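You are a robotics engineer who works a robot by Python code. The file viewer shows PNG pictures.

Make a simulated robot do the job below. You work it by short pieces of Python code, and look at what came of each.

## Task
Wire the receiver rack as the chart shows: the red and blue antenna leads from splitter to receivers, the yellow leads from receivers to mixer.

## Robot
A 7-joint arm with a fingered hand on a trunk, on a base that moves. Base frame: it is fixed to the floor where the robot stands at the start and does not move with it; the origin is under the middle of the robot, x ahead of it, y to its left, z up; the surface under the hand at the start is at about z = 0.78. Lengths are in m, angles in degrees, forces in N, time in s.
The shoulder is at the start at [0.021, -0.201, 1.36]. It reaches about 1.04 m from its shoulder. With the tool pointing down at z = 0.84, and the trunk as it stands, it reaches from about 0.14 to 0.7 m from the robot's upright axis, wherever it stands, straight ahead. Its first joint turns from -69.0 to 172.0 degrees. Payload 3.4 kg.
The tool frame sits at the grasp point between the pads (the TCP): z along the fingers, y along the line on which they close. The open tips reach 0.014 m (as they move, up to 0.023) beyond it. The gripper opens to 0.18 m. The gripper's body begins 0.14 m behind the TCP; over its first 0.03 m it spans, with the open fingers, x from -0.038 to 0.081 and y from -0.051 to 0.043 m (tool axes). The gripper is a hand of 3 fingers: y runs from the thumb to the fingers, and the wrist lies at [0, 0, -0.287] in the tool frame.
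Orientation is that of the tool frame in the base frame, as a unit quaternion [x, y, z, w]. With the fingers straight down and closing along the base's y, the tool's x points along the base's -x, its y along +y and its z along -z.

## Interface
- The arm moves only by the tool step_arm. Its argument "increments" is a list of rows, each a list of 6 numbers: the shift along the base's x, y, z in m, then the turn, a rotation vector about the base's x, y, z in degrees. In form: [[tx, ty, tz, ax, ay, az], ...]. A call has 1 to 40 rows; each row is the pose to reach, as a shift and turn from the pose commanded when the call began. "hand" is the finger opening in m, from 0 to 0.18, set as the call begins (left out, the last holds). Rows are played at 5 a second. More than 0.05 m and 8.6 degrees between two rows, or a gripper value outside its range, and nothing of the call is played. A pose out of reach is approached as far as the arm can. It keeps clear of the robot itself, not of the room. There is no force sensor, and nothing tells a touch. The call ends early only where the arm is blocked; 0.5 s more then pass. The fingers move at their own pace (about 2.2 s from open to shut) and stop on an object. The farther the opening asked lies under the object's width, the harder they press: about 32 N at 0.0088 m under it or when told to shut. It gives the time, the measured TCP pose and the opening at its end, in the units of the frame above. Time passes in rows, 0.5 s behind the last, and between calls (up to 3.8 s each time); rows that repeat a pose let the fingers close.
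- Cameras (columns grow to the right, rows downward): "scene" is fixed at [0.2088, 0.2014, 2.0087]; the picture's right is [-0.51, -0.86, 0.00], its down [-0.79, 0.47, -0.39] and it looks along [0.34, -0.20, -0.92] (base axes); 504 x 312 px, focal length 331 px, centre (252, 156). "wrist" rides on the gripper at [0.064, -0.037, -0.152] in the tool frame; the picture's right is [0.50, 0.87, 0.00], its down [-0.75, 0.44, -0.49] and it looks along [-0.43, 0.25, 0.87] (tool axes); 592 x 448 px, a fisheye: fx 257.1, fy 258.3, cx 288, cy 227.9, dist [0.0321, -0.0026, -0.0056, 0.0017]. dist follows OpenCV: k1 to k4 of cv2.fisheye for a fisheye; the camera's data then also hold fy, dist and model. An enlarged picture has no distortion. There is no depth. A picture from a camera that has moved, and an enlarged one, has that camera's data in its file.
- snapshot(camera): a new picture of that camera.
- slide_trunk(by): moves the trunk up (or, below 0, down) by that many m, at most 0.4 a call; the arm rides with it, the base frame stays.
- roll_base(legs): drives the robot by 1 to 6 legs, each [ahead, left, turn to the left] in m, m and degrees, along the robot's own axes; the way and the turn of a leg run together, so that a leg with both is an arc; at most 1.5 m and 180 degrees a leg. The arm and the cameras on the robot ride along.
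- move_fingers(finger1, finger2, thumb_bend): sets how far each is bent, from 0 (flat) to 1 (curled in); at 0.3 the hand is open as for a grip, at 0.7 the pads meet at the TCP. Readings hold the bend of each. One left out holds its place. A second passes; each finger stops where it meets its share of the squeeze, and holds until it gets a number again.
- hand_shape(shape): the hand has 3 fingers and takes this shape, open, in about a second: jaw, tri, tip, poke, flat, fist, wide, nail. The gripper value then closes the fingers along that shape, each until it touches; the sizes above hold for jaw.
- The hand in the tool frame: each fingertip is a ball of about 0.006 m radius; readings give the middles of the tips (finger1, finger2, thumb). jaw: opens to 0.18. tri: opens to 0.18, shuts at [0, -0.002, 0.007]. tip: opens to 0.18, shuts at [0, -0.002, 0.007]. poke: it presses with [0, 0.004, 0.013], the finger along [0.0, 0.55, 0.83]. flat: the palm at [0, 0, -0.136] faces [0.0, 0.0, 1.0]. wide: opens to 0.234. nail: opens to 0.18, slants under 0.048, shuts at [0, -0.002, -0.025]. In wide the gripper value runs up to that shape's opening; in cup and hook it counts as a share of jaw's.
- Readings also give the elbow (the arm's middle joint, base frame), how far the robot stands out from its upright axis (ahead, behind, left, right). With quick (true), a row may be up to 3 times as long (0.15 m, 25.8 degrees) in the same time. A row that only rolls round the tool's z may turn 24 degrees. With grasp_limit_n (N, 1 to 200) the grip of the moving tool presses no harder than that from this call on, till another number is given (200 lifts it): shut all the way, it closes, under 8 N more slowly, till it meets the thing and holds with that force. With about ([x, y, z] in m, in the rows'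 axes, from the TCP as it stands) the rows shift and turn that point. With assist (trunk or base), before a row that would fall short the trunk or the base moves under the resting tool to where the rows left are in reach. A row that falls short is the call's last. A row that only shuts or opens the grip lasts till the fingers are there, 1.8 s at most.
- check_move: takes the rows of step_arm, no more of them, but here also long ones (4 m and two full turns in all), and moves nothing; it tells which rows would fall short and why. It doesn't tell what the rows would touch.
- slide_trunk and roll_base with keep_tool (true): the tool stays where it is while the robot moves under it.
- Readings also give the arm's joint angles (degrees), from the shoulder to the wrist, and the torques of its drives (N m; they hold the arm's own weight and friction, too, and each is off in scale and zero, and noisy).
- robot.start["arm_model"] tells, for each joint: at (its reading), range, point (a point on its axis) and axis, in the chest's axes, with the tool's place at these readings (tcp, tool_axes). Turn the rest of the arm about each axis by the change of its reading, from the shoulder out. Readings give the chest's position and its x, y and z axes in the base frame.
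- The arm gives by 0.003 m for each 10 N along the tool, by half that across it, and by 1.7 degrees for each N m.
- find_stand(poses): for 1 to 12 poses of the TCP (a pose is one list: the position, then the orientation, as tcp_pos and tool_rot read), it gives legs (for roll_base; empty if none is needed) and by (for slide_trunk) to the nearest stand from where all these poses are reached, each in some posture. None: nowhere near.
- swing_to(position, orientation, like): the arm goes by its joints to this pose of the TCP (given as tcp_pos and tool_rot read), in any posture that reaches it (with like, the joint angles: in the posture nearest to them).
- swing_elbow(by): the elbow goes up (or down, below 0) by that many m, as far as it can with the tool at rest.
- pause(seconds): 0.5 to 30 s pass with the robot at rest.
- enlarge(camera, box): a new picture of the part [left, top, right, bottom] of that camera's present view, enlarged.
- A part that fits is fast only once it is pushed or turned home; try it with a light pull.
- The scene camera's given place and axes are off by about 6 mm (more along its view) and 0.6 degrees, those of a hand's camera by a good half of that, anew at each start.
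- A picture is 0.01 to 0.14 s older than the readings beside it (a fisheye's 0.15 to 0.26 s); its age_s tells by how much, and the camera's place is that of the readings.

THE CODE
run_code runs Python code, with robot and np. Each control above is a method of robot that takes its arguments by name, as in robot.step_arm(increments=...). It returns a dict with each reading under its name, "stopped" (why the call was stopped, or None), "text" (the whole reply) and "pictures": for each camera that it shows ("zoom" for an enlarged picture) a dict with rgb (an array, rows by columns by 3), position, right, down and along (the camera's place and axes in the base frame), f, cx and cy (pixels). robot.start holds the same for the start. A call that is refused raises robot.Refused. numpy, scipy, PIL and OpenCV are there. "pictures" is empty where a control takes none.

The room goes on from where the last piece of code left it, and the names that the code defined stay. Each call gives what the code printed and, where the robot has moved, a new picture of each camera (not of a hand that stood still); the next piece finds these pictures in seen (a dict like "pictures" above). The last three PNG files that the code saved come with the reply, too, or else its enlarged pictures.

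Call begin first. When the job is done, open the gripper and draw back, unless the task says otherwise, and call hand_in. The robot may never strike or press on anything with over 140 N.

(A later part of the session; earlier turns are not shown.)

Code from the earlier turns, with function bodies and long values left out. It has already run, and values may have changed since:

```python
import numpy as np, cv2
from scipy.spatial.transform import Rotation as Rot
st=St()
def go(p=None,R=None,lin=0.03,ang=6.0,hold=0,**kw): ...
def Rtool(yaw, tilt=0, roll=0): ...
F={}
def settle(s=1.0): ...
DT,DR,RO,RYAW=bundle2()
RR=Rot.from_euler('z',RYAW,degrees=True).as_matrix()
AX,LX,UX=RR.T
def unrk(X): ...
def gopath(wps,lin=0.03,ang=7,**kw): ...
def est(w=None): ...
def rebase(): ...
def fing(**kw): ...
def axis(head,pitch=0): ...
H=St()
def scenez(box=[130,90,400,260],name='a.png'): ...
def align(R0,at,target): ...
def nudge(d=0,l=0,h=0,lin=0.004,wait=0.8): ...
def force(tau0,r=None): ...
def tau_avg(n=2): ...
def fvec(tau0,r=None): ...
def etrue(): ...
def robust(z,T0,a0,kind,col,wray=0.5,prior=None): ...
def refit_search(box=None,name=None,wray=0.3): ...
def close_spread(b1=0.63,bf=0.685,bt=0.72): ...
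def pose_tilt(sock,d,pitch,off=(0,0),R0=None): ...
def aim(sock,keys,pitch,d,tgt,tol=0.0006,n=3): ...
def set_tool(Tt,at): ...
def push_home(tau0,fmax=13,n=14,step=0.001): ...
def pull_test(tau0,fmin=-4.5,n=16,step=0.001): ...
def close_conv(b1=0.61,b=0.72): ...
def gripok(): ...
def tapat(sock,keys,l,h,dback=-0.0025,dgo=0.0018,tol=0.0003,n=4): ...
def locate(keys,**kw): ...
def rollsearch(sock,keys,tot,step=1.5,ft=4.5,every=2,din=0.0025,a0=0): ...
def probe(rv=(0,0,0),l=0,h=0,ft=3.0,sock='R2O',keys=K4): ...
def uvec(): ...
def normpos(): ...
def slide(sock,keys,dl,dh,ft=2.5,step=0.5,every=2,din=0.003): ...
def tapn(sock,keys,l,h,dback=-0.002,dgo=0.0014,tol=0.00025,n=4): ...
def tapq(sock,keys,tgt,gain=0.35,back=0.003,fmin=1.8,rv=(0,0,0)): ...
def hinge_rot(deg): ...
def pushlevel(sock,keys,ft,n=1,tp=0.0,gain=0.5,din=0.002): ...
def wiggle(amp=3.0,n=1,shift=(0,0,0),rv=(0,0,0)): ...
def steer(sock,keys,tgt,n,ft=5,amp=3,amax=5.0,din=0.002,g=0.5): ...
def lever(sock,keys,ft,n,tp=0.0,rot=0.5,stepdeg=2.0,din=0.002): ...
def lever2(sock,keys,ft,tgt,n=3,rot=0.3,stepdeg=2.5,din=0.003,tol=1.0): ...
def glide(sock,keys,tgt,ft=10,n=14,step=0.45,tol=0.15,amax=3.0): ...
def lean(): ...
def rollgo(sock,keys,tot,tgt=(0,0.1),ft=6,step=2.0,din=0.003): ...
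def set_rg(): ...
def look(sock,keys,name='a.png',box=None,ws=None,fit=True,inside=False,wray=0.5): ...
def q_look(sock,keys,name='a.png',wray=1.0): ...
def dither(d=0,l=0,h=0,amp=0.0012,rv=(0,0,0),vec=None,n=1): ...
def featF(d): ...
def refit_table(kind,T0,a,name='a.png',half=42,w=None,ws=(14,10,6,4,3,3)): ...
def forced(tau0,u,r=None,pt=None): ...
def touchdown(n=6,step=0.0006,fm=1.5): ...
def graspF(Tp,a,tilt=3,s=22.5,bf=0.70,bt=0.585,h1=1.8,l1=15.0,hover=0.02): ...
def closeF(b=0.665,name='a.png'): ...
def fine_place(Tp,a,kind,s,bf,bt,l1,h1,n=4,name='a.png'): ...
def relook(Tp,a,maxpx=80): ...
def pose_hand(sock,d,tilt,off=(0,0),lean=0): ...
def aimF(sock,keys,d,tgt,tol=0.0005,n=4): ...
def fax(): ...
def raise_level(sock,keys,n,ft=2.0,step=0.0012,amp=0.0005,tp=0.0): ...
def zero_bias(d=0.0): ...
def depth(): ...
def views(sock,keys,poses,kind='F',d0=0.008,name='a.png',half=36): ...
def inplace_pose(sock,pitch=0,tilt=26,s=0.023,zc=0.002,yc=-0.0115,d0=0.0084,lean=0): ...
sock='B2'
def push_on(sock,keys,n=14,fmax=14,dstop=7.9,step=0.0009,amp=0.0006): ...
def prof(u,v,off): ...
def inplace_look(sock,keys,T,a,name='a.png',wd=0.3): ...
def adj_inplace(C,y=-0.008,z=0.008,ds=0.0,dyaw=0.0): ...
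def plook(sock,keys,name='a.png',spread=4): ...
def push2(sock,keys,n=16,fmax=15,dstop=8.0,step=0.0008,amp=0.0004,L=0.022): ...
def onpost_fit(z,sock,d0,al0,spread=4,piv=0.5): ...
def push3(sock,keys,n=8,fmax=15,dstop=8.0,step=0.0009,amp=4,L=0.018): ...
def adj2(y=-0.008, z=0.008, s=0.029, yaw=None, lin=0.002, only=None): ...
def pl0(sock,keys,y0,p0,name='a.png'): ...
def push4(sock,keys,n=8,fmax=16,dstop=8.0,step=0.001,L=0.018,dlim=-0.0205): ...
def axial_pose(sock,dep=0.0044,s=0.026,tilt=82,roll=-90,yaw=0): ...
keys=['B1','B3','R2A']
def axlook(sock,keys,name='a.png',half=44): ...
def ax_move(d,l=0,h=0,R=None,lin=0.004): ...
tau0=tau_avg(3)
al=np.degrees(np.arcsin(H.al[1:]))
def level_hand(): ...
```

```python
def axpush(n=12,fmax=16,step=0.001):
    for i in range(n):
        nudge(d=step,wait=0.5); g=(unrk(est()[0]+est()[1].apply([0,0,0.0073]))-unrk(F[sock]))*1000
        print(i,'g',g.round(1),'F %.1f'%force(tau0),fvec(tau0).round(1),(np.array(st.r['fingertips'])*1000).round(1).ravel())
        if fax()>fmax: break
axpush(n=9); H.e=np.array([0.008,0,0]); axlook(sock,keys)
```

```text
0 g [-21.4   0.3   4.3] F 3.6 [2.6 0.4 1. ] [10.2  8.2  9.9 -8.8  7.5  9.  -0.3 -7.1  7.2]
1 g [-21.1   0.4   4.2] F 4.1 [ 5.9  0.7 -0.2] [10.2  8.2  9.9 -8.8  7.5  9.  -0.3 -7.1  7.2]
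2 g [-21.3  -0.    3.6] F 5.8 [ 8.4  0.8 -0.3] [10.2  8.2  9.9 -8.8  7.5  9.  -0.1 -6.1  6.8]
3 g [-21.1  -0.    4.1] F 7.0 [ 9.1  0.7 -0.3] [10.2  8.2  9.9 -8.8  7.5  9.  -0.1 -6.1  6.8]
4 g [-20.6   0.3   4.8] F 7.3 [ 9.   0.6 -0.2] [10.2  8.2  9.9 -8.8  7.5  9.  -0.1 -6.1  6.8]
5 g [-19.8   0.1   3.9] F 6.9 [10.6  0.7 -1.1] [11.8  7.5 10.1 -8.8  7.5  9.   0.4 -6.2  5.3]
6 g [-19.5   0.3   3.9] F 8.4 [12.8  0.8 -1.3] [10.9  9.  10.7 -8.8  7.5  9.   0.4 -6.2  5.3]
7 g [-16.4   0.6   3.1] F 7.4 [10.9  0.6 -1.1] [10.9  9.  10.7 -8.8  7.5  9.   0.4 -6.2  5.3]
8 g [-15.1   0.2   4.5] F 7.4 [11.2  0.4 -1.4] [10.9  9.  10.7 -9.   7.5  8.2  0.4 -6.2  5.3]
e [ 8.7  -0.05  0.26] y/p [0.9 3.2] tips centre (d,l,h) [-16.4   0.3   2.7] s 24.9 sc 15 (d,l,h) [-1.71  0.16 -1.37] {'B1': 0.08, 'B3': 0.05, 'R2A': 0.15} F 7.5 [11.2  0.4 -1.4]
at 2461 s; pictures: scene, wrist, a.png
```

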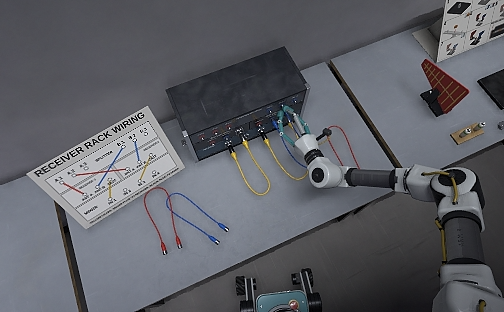

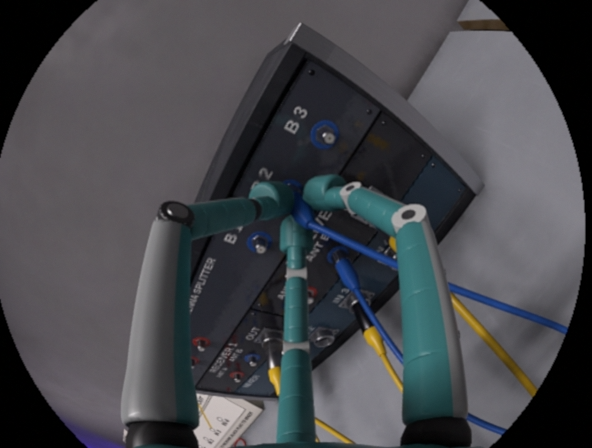

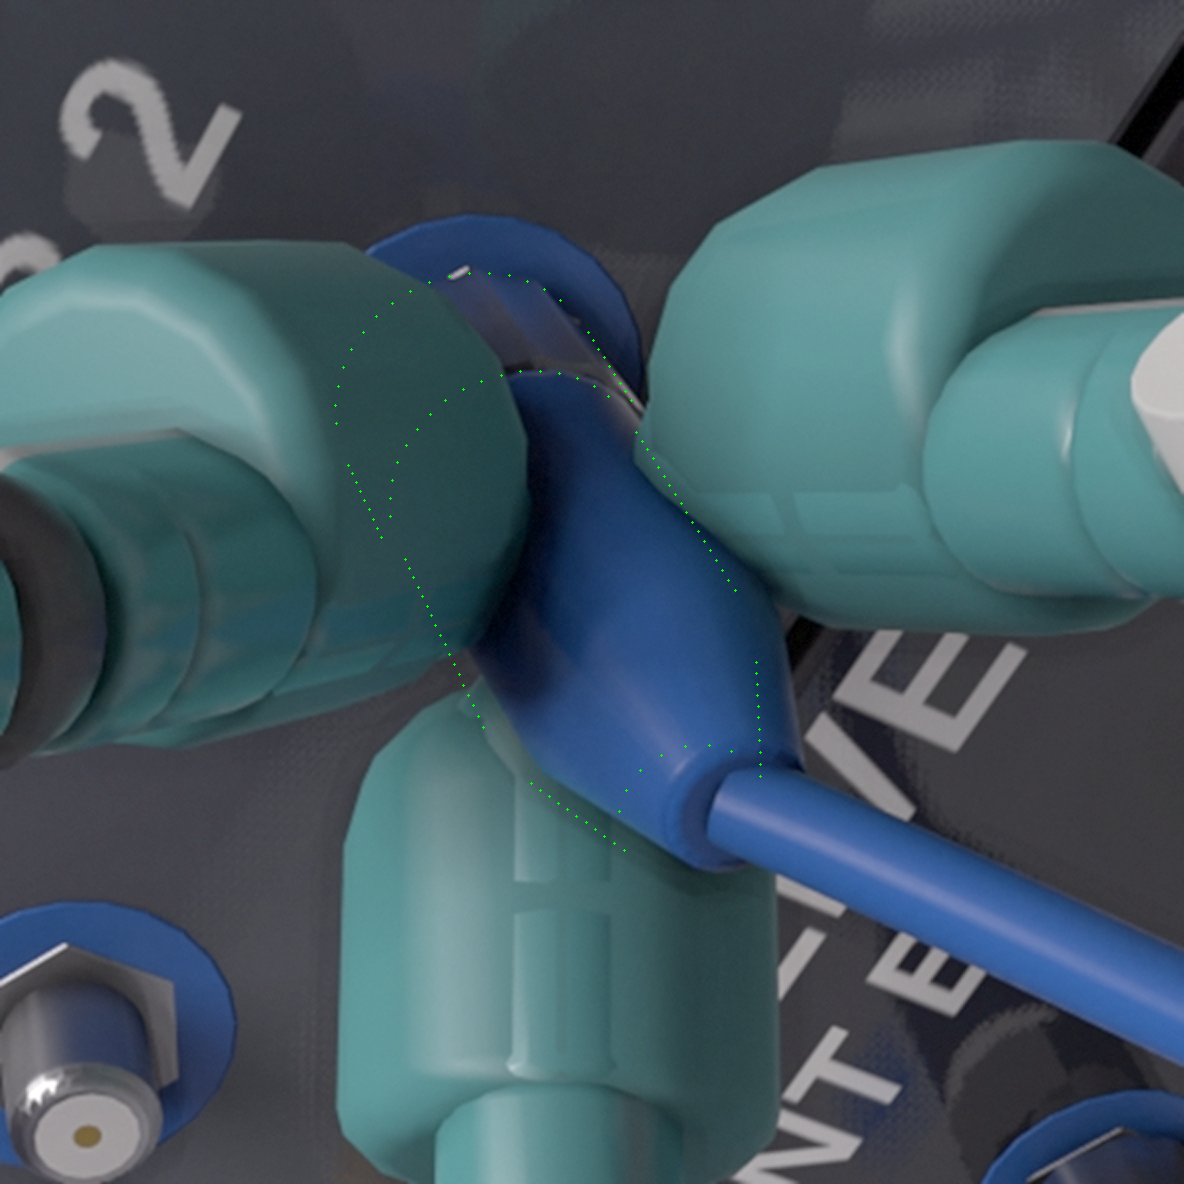

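```python
H.e=np.array([0.0087,0,0]); H.al=RR.T@axis(RYAW+1.5,7); axlook(sock,keys,None)
level_hand(); H.al=RR.T@axis(RYAW,2); axlook(sock,keys,'b.png')
axpush(n=3,fmax=14)
print('pull'); 
for i in range(14):
    nudge(d=-0.001,wait=0.5); g=(unrk(est()[0]+est()[1].apply([0,0,0.0073]))-unrk(F[sock]))*1000
    print(i,'g',g.round(1),'F %.1f'%force(tau0),fvec(tau0).round(1))
    if fax()<-4: break
axlook(sock,keys)
```

```text
e [8.53 0.07 0.44] y/p [1.7 7. ] tips centre (d,l,h) [-16.4   0.3   2.7] s 24.4 sc 28 (d,l,h) [-1.71  0.17 -1.37] {'B1': 0.08, 'B3': 0.05, 'R2A': 0.15} F 7.5 [11.2  0.4 -1.4]
e [9.28 0.08 0.36] y/p [-0.1  3.1] tips centre (d,l,h) [-15.2   1.1   5.8] s 24.2 sc 17 (d,l,h) [-1.01  0.06 -2.36] {'B1': 0.07, 'B3': 0.03} F 6.7 [8.1 1.3 0.3]
0 g [-14.1   1.2   7.6] F 8.0 [10.3  1.1 -0.2] [10.9  9.  10.7 -9.4  8.7  9.3  0.2 -5.2  6.4]
1 g [-13.7   0.5   6.5] F 9.3 [12.5  1.2 -0.5] [10.9  9.  10.7 -8.8  9.5  9.5  0.2 -5.2  6.4]
2 g [-13.4   0.6   6.4] F 8.5 [15.7  1.  -2.3] [10.9  9.  10.7 -8.8  9.5  9.5  0.2 -5.2  6.4]
pull
0 g [-13.6   0.7   6.5] F 7.0 [10.   2.1  0.2]
1 g [-13.6   0.7   6.5] F 7.2 [10.1  2.   0.2]
2 g [-13.9   0.6   6.5] F 6.8 [8.4 1.7 0.5]
3 g [-14.1   0.7   6.5] F 5.4 [6.2 1.8 0.9]
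4 g [-14.4   1.6   6.9] F 2.9 [4.7 1.1 0. ]
5 g [-14.5   1.6   6.9] F 2.3 [3.4 1.2 0.4]
6 g [-14.6   1.6   7. ] F 4.3 [1.5 1.3 2. ]
7 g [-14.9   1.4   6.6] F 0.9 [0.6 0.5 0.5]
8 g [-15.    1.5   6.6] F 0.3 [-1.2  1.1  1.3]
9 g [-15.2   1.5   6.7] F 0.0 [-3.1  1.1  2. ]
10 g [-15.4   1.5   6.7] F -1.3 [-5.2  1.3  2.4]
11 g [-16.4   1.3   6.9] F -2.4 [-7.2  0.9  2.6]
e [9.99 0.27 0.31] y/p [1.7 2.1] tips centre (d,l,h) [-16.9   0.9   6.1] s 26.6 sc 17 (d,l,h) [-0.21  0.46 -1.37] {'B1': 0.08, 'B3': 0.1} F -2.3 [-7.2  0.9  2.6]
at 2477 s; pictures: scene, wrist, b.png, a.png
```

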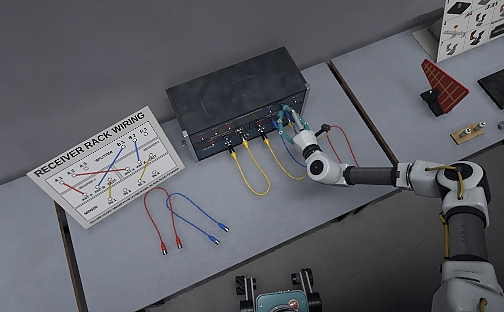

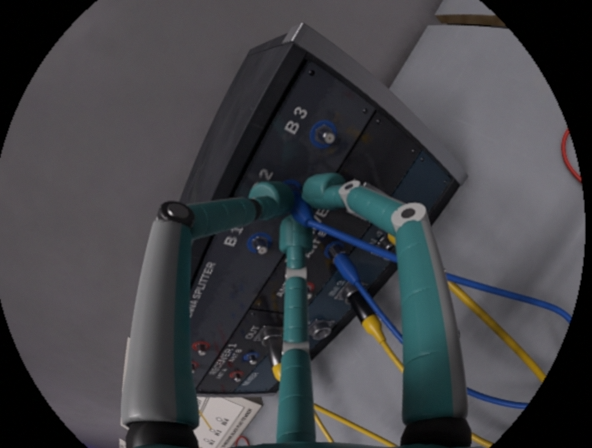

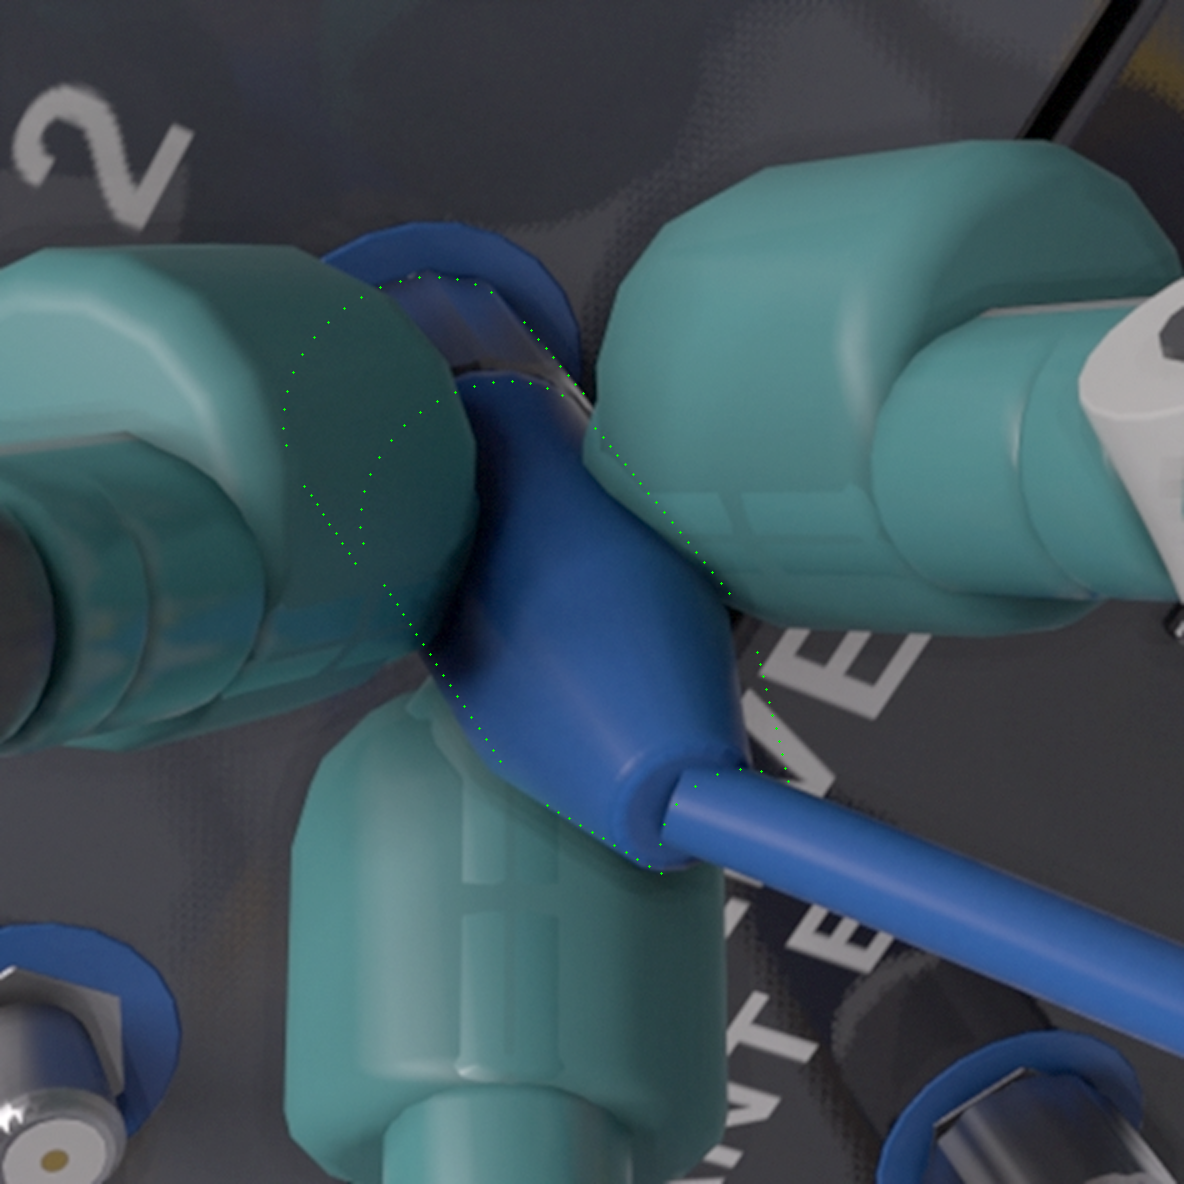

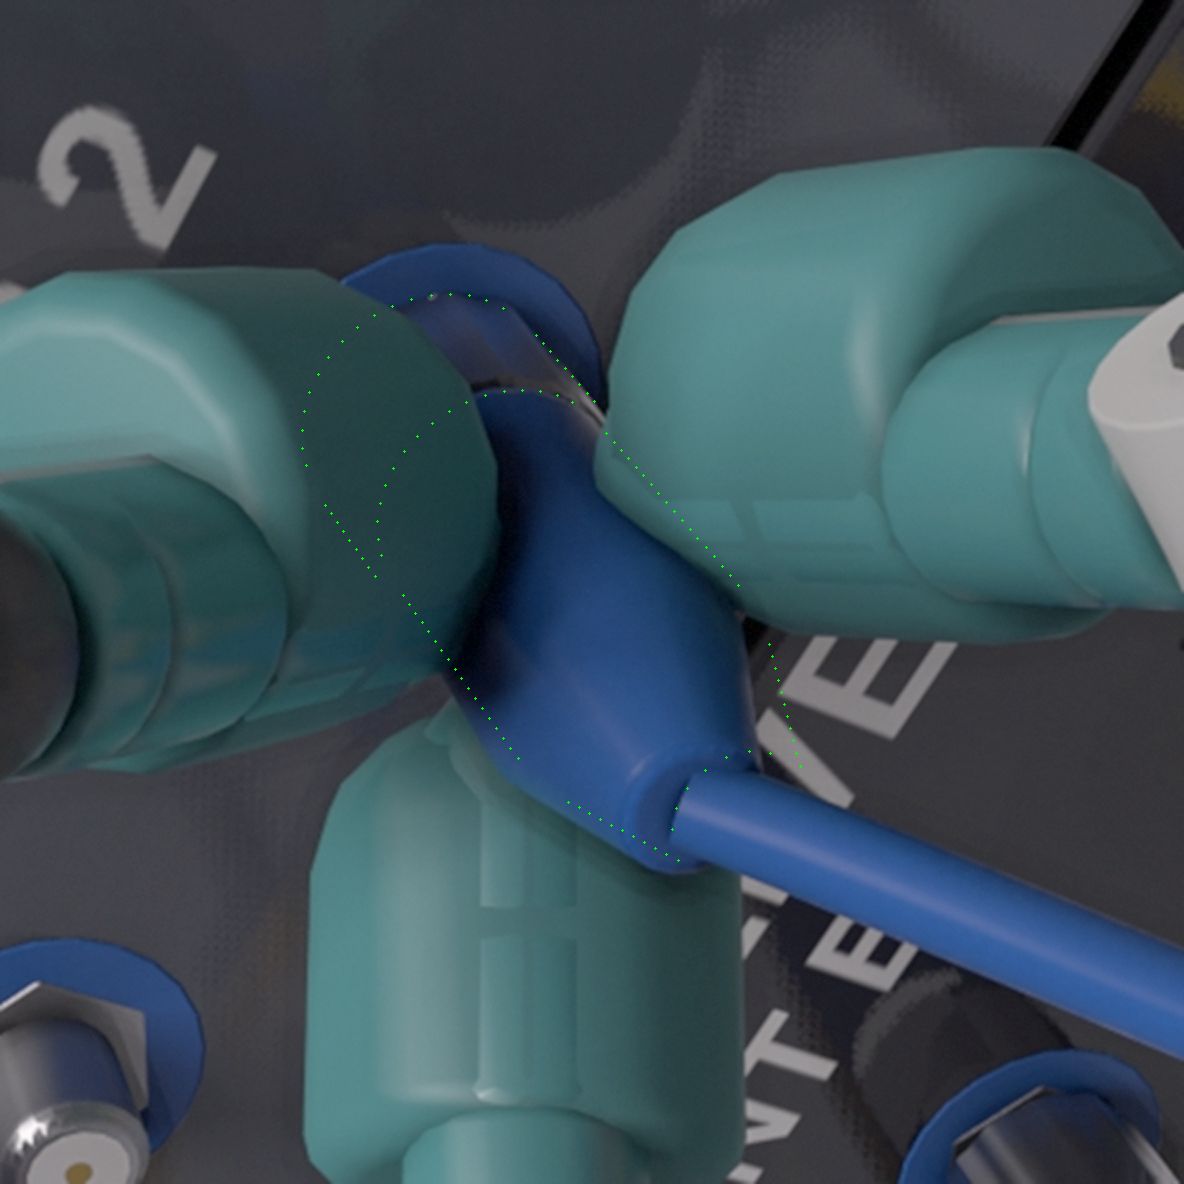

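```python
nudge(d=0.0035,h=-0.001); print(fvec(tau0).round(1))
fing(finger1=0.63,finger2=0.63,thumb_bend=0.63); settle(0.5)
H.e=np.array([0.0087,0,0]); H.al=RR.T@axis(RYAW,1); axlook(sock,keys)
```

```text
[ 1.1  0.8 -0.7]
bend [0.63, 0.63, 0.62] gap 0.0239 tips [[18.7, 11.4, 8.1], [-19.1, 11.1, 7.7], [0.1, -22.5, 6.9]]
e [ 9.91 -0.01  0.28] y/p [ 0.4 -0.1] tips centre (d,l,h) [-16.3   0.8   5.5] s 26.2 sc 65 (d,l,h) [ 0.13  0.52 -1.44] {'B1': 0.02, 'B3': 0.21, 'R2A': 0.18} F -0.5 [0.5 1.1 0.4]
at 2480 s; pictures: scene, wrist, a.png
```

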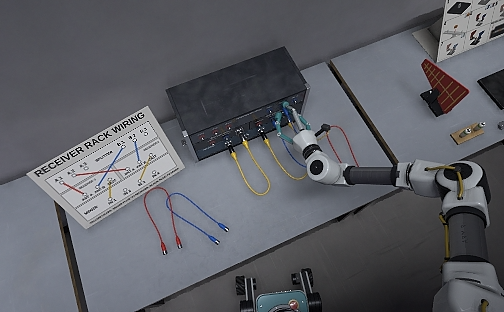

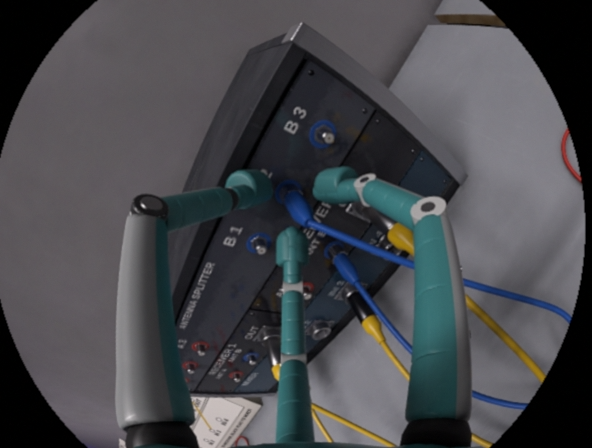

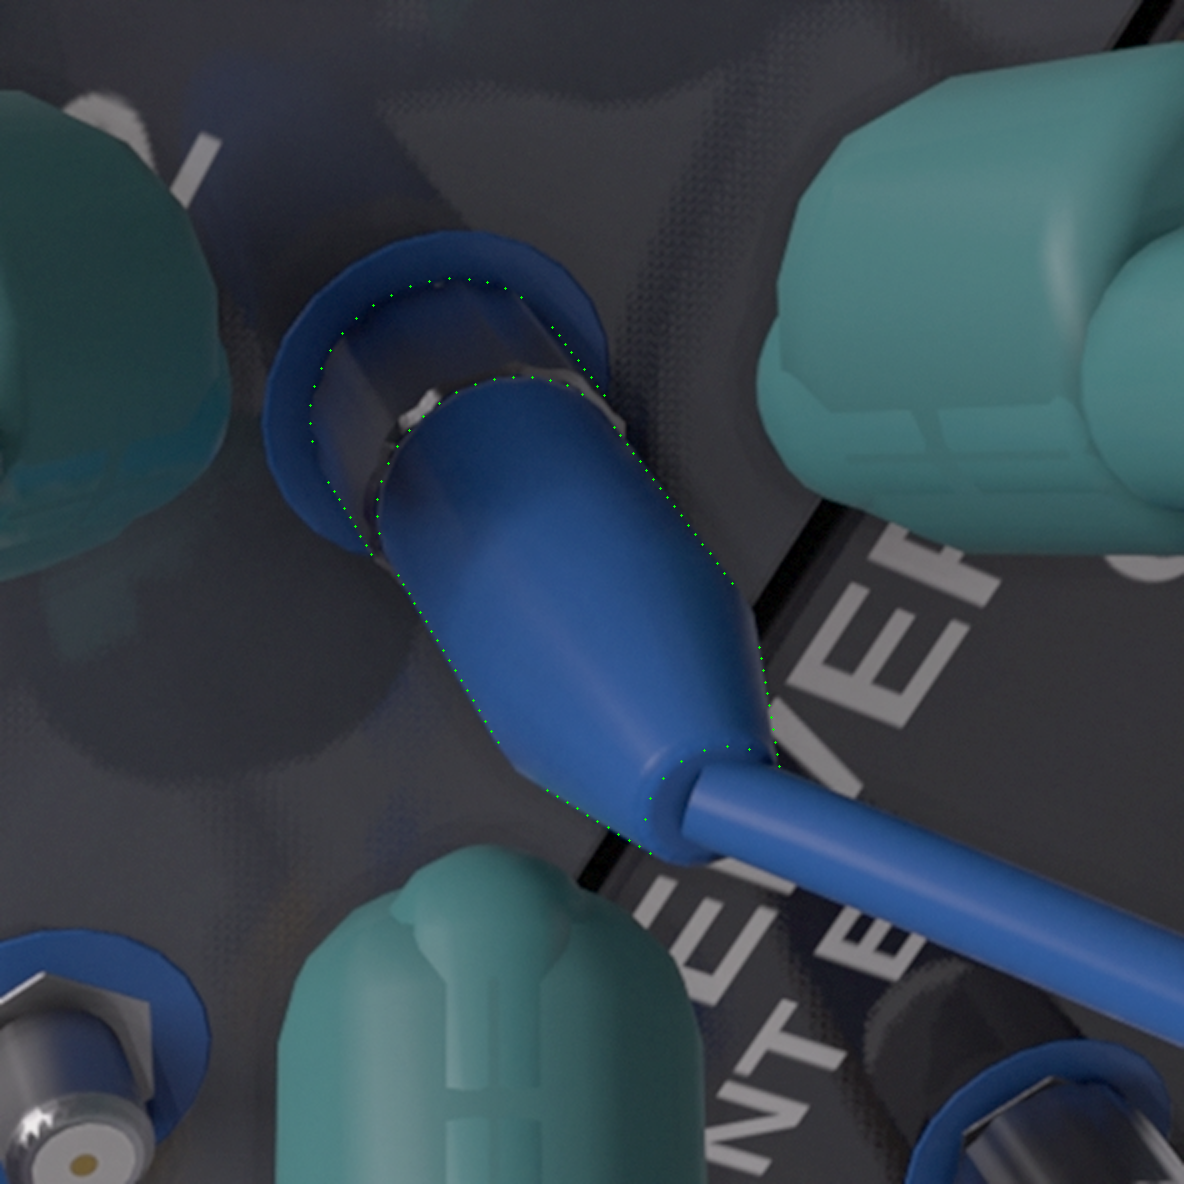

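```python
def gpose(sock,d,l,h,R): return F[sock]+RR@np.array([d,l,h])-R.apply([0,0,0.0073]),R
go(st.p-AX*0.012,lin=0.004); go(st.p-AX*0.015+UX*0.04,lin=0.008)
R=Rtool(RYAW,78,-65); sock='R2B'
wps=[gpose(sock,-0.07,-0.02,0.125,R),gpose(sock,-0.07,0.028,0.11,R),gpose(sock,-0.06,0.028,0.04,R),gpose(sock,-0.055,0.002,0.03,R)]
r=gopath(wps,lin=0.008,ang=4); settle(1); rebase(); tau0=tau_avg(1)
keys=['R2A','B1','B3','R1B']; H.e=np.array([0.0084,0,0]); H.al=RR.T@axis(RYAW,1); axlook(sock,keys); scenez([225,90,345,190],'c.png')
```

```text
e [ 8.73 -0.07  0.06] y/p [0.1 0.6] tips centre (d,l,h) [-55.8   1.7  28.4] s 64.2 sc 50 (d,l,h) [-0.05 -1.08 -1.54] {'B3': 0.03} F 0.0 [0. 0. 0.]
at 2491 s; pictures: scene, wrist, a.png, c.png
```

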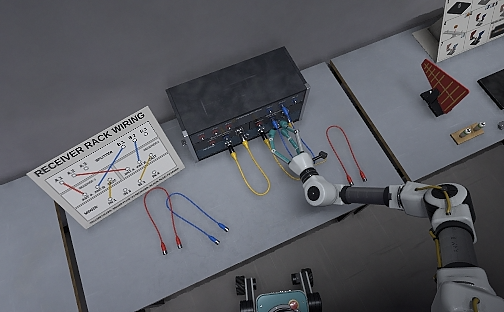

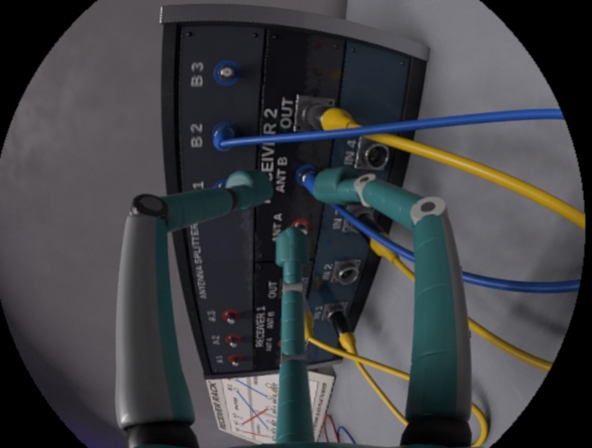

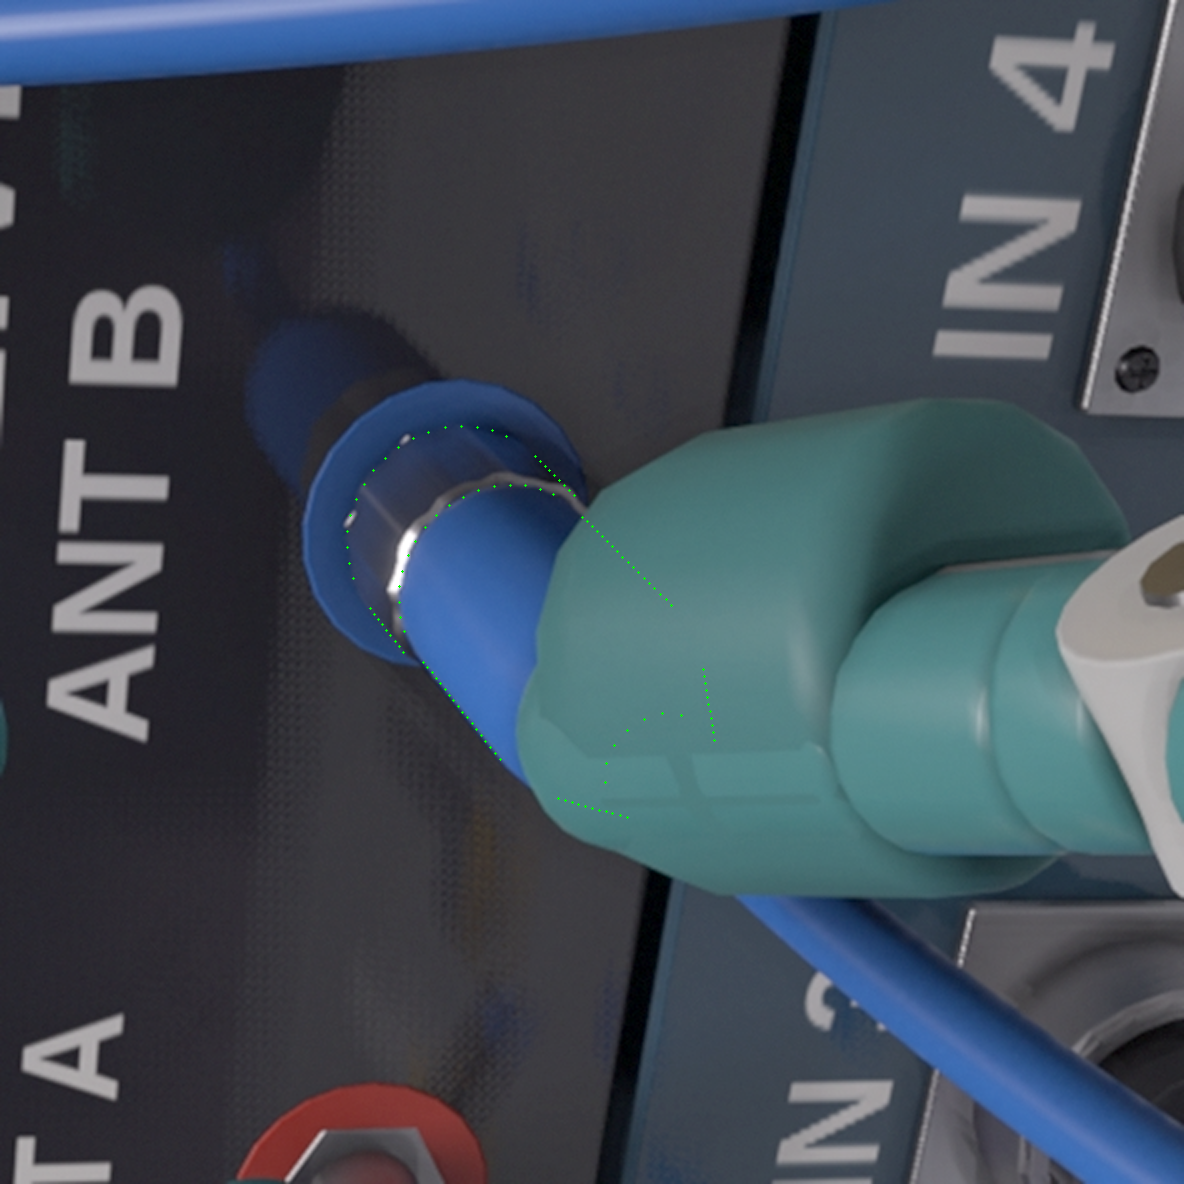

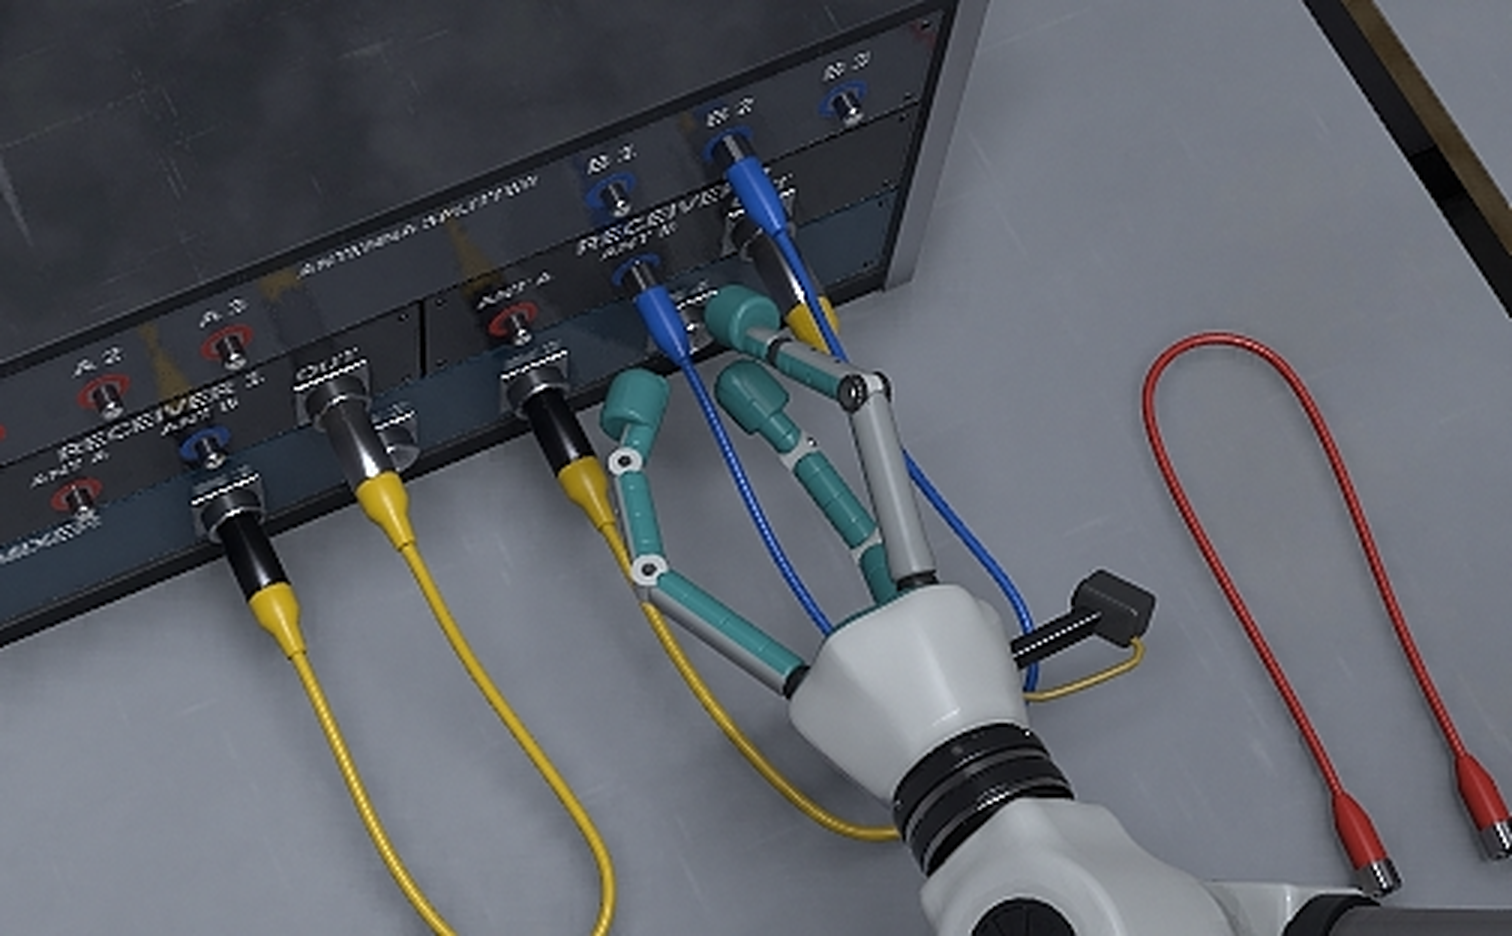

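```python
ax_move(-0.05,0.0,0.0); axlook(sock,keys,None)
ax_move(-0.0185,0.0,0.0); axlook(sock,keys)
if np.hypot(H.g[1],H.g[2])>0.0008: ax_move(-0.0185,0,0); axlook(sock,keys)
```

```text
e [ 8.21 -0.19  0.23] y/p [0. 1.] tips centre (d,l,h) [-50.   -0.1   0.6] s 58.2 sc 69 (d,l,h) [-0.8   0.96 -1.33] {'R2A': 0.1, 'B3': 0.1} F 1.0 [ 0.5 -0.3 -0.1]
e [8.23 0.42 1.04] y/p [-1.5  1. ] tips centre (d,l,h) [-20.3   1.    1.7] s 28.6 sc 46 (d,l,h) [-2.26  0.12  0.16] {'B3': 1.86, 'R1B': 1.87} F 2.1 [ 1.2 -0.5 -0.1]
e [8.62 0.17 0.76] y/p [-2.6  1.1] tips centre (d,l,h) [-18.6  -0.6   0. ] s 27.2 sc 44 (d,l,h) [-2.51  0.81  0.73] {'B3': 1.54, 'R1B': 1.56} F 2.6 [ 1.7 -0.6 -0.2]
at 2498 s; pictures: scene, wrist, a.png
```

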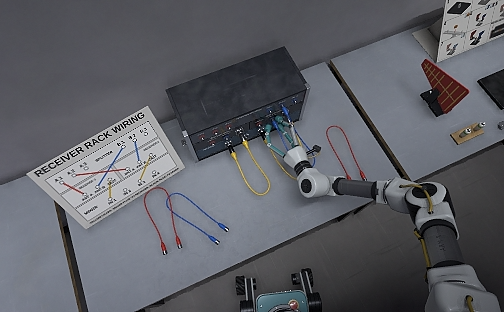

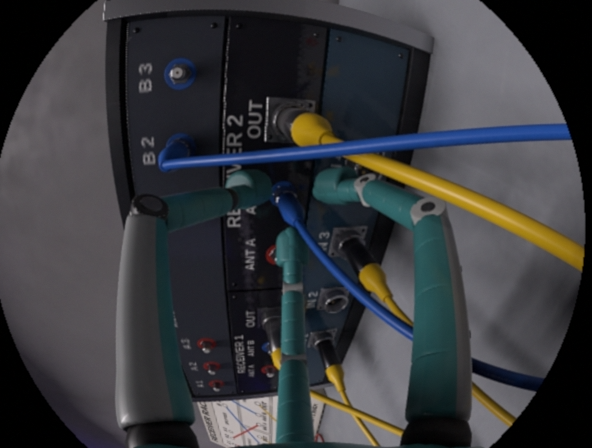

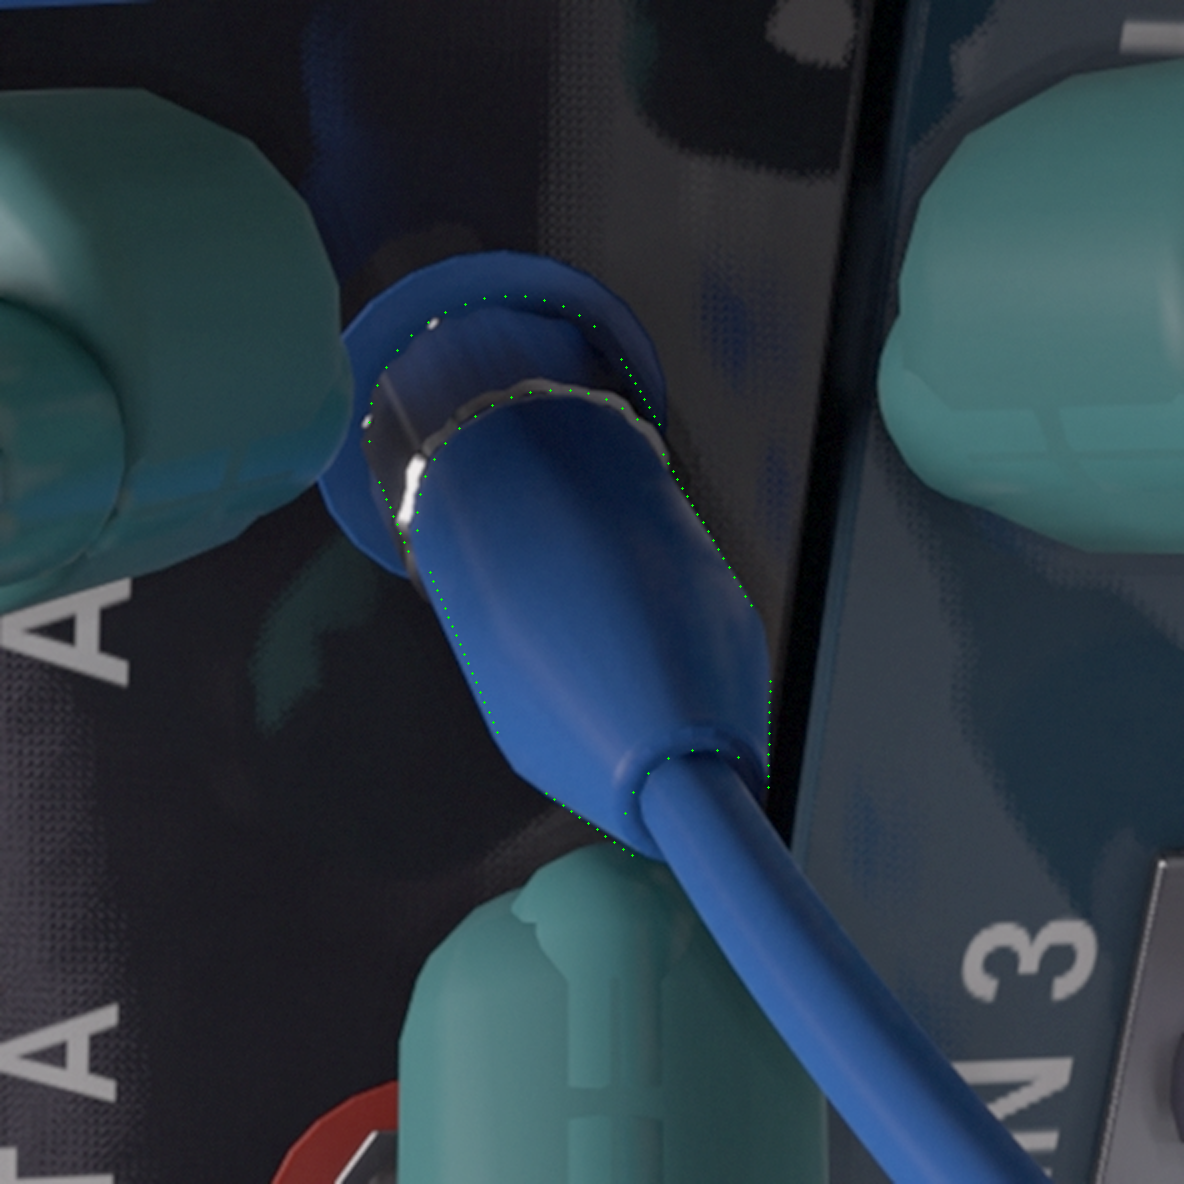

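```python
keys=['B3','A3','R2A']; H.e=np.array([0.0084,0,0]); H.al=RR.T@axis(RYAW,1); axlook(sock,keys,None)
if np.hypot(H.g[1],H.g[2])>0.0007: ax_move(-0.0185,0,0); axlook(sock,keys,None)
tau0=tau_avg(3)
fing(finger1=0.665,finger2=0.665,thumb_bend=0.662); fing(finger1=0.70,finger2=0.70,thumb_bend=0.685); settle(0.5)
axlook(sock,keys)
```

```text
e [ 9.24 -0.29  0.46] y/p [-0.1  1. ] tips centre (d,l,h) [-16.   -1.2  -1. ] s 25.3 sc 64 (d,l,h) [ 0.07  0.2  -0.26] {'B3': 0.01} F 2.6 [ 1.7 -0.6 -0.2]
e [ 9.2  -0.23  0.33] y/p [-0.4  1.4] tips centre (d,l,h) [-18.5   1.   -0.6] s 27.8 sc 68 (d,l,h) [ 0.45  1.02 -1.8 ] {'B3': 0.03} F 2.3 [ 1.  -0.6 -0.1]
bend [0.66, 0.66, 0.65] gap 0.0117 tips [[13.0, 8.2, 7.7], [-12.5, 8.0, 7.3], [-0.2, -15.2, 7.6]]
bend [0.68, 0.68, 0.68] gap 0.005 tips [[8.8, 4.7, 8.7], [-8.9, 4.7, 9.1], [-0.1, -13.8, 8.5]]
e [ 8.69 -0.19  0.07] y/p [-1.5  1.3] tips centre (d,l,h) [-19.6   1.   -1. ] s 28.4 sc 28 (d,l,h) [-0.14  1.11 -1.92] {'B3': 0.04, 'R2A': 0.02} F 2.8 [ 0.9 -0.   0.9]
at 2503 s; pictures: scene, wrist, a.png
```

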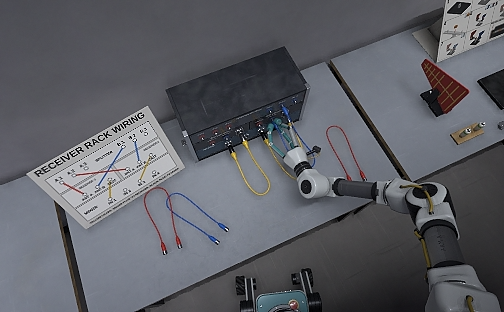

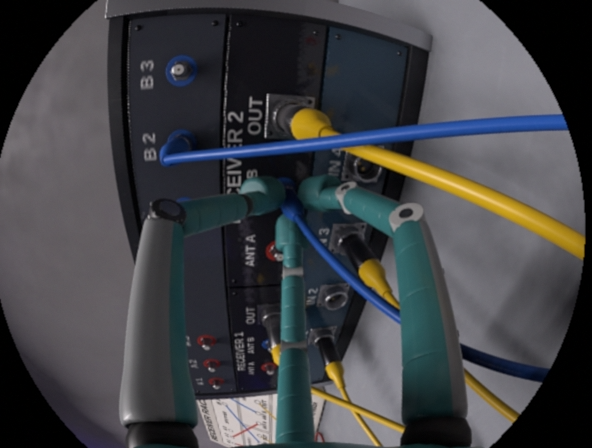

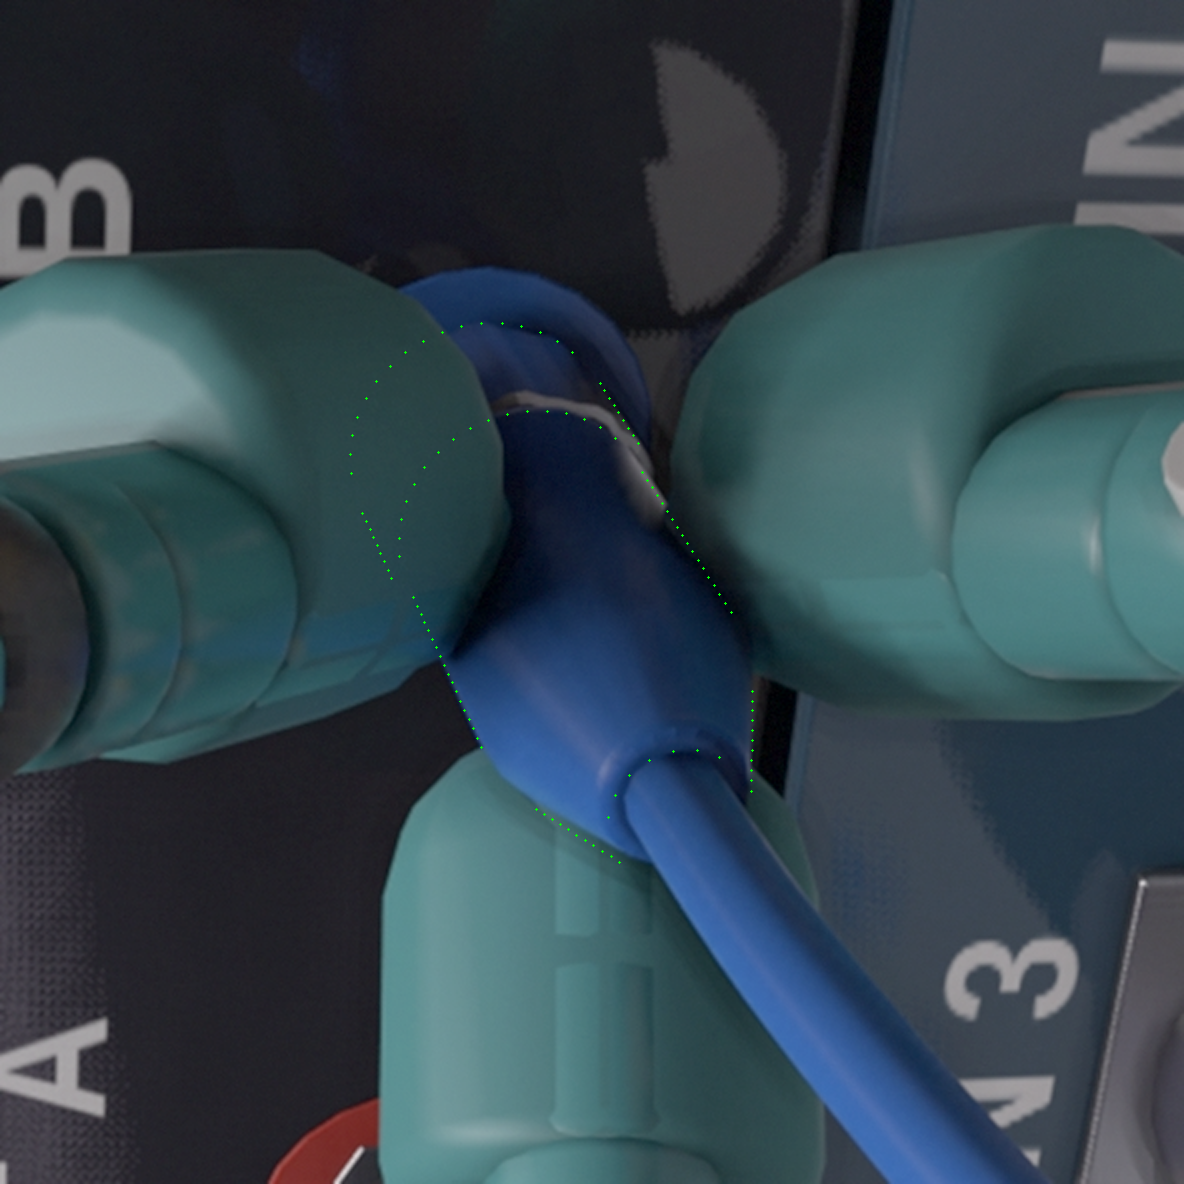

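```python
def axpush(n=12,fmax=15,step=0.001):
    out=[]
    for i in range(n):
        nudge(d=step,wait=0.5); g=(unrk(est()[0]+est()[1].apply([0,0,0.0073]))-unrk(F[sock]))*1000
        out.append('%.1f:%.1f/%.1f'%(g[0],force(tau0),fvec(tau0)[0]))
        if max(force(tau0),fvec(tau0)[0])>fmax: break
    print('push g:F/fv',' '.join(out),fvec(tau0).round(1),(np.array(st.r['fingertips'])*1000).round(1).ravel())
def axpull(fmin=-4.5,n=16):
    out=[]
    for i in range(n):
        nudge(d=-0.002 if fax()>4 else -0.001,wait=0.5); g=(unrk(est()[0]+est()[1].apply([0,0,0.0073]))-unrk(F[sock]))*1000
        out.append('%.1f:%.1f/%.1f'%(g[0],force(tau0),fvec(tau0)[0]))
        if fax()<fmin: break
    print('pull g:F/fv',' '.join(out))
axpush(n=11); H.e=np.array([0.0095,0,0]); axlook(sock,keys)
```

```text
push g:F/fv -19.5:5.2/2.8 -19.3:6.1/4.8 -17.9:3.8/4.0 -17.7:4.7/7.4 -17.7:4.6/6.5 -16.4:6.4/9.5 -15.7:5.2/7.9 -15.3:8.6/11.3 -15.1:10.6/12.6 -11.8:6.5/4.5 -11.7:7.4/7.6 [7.6 0.2 0.1] [  8.3   5.2   8.1  -8.    5.2   8.   -0.3 -13.4   7.6]
e [ 9.61 -0.26  0.07] y/p [-1.4  0.5] tips centre (d,l,h) [-12.2   1.   -0.9] s 21.8 sc 21 (d,l,h) [-0.   -0.14 -0.86] {'B3': 0.04, 'R2A': 0.03} F 7.4 [7.6 0.2 0.1]
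at 2514 s; pictures: scene, wrist, a.png
```

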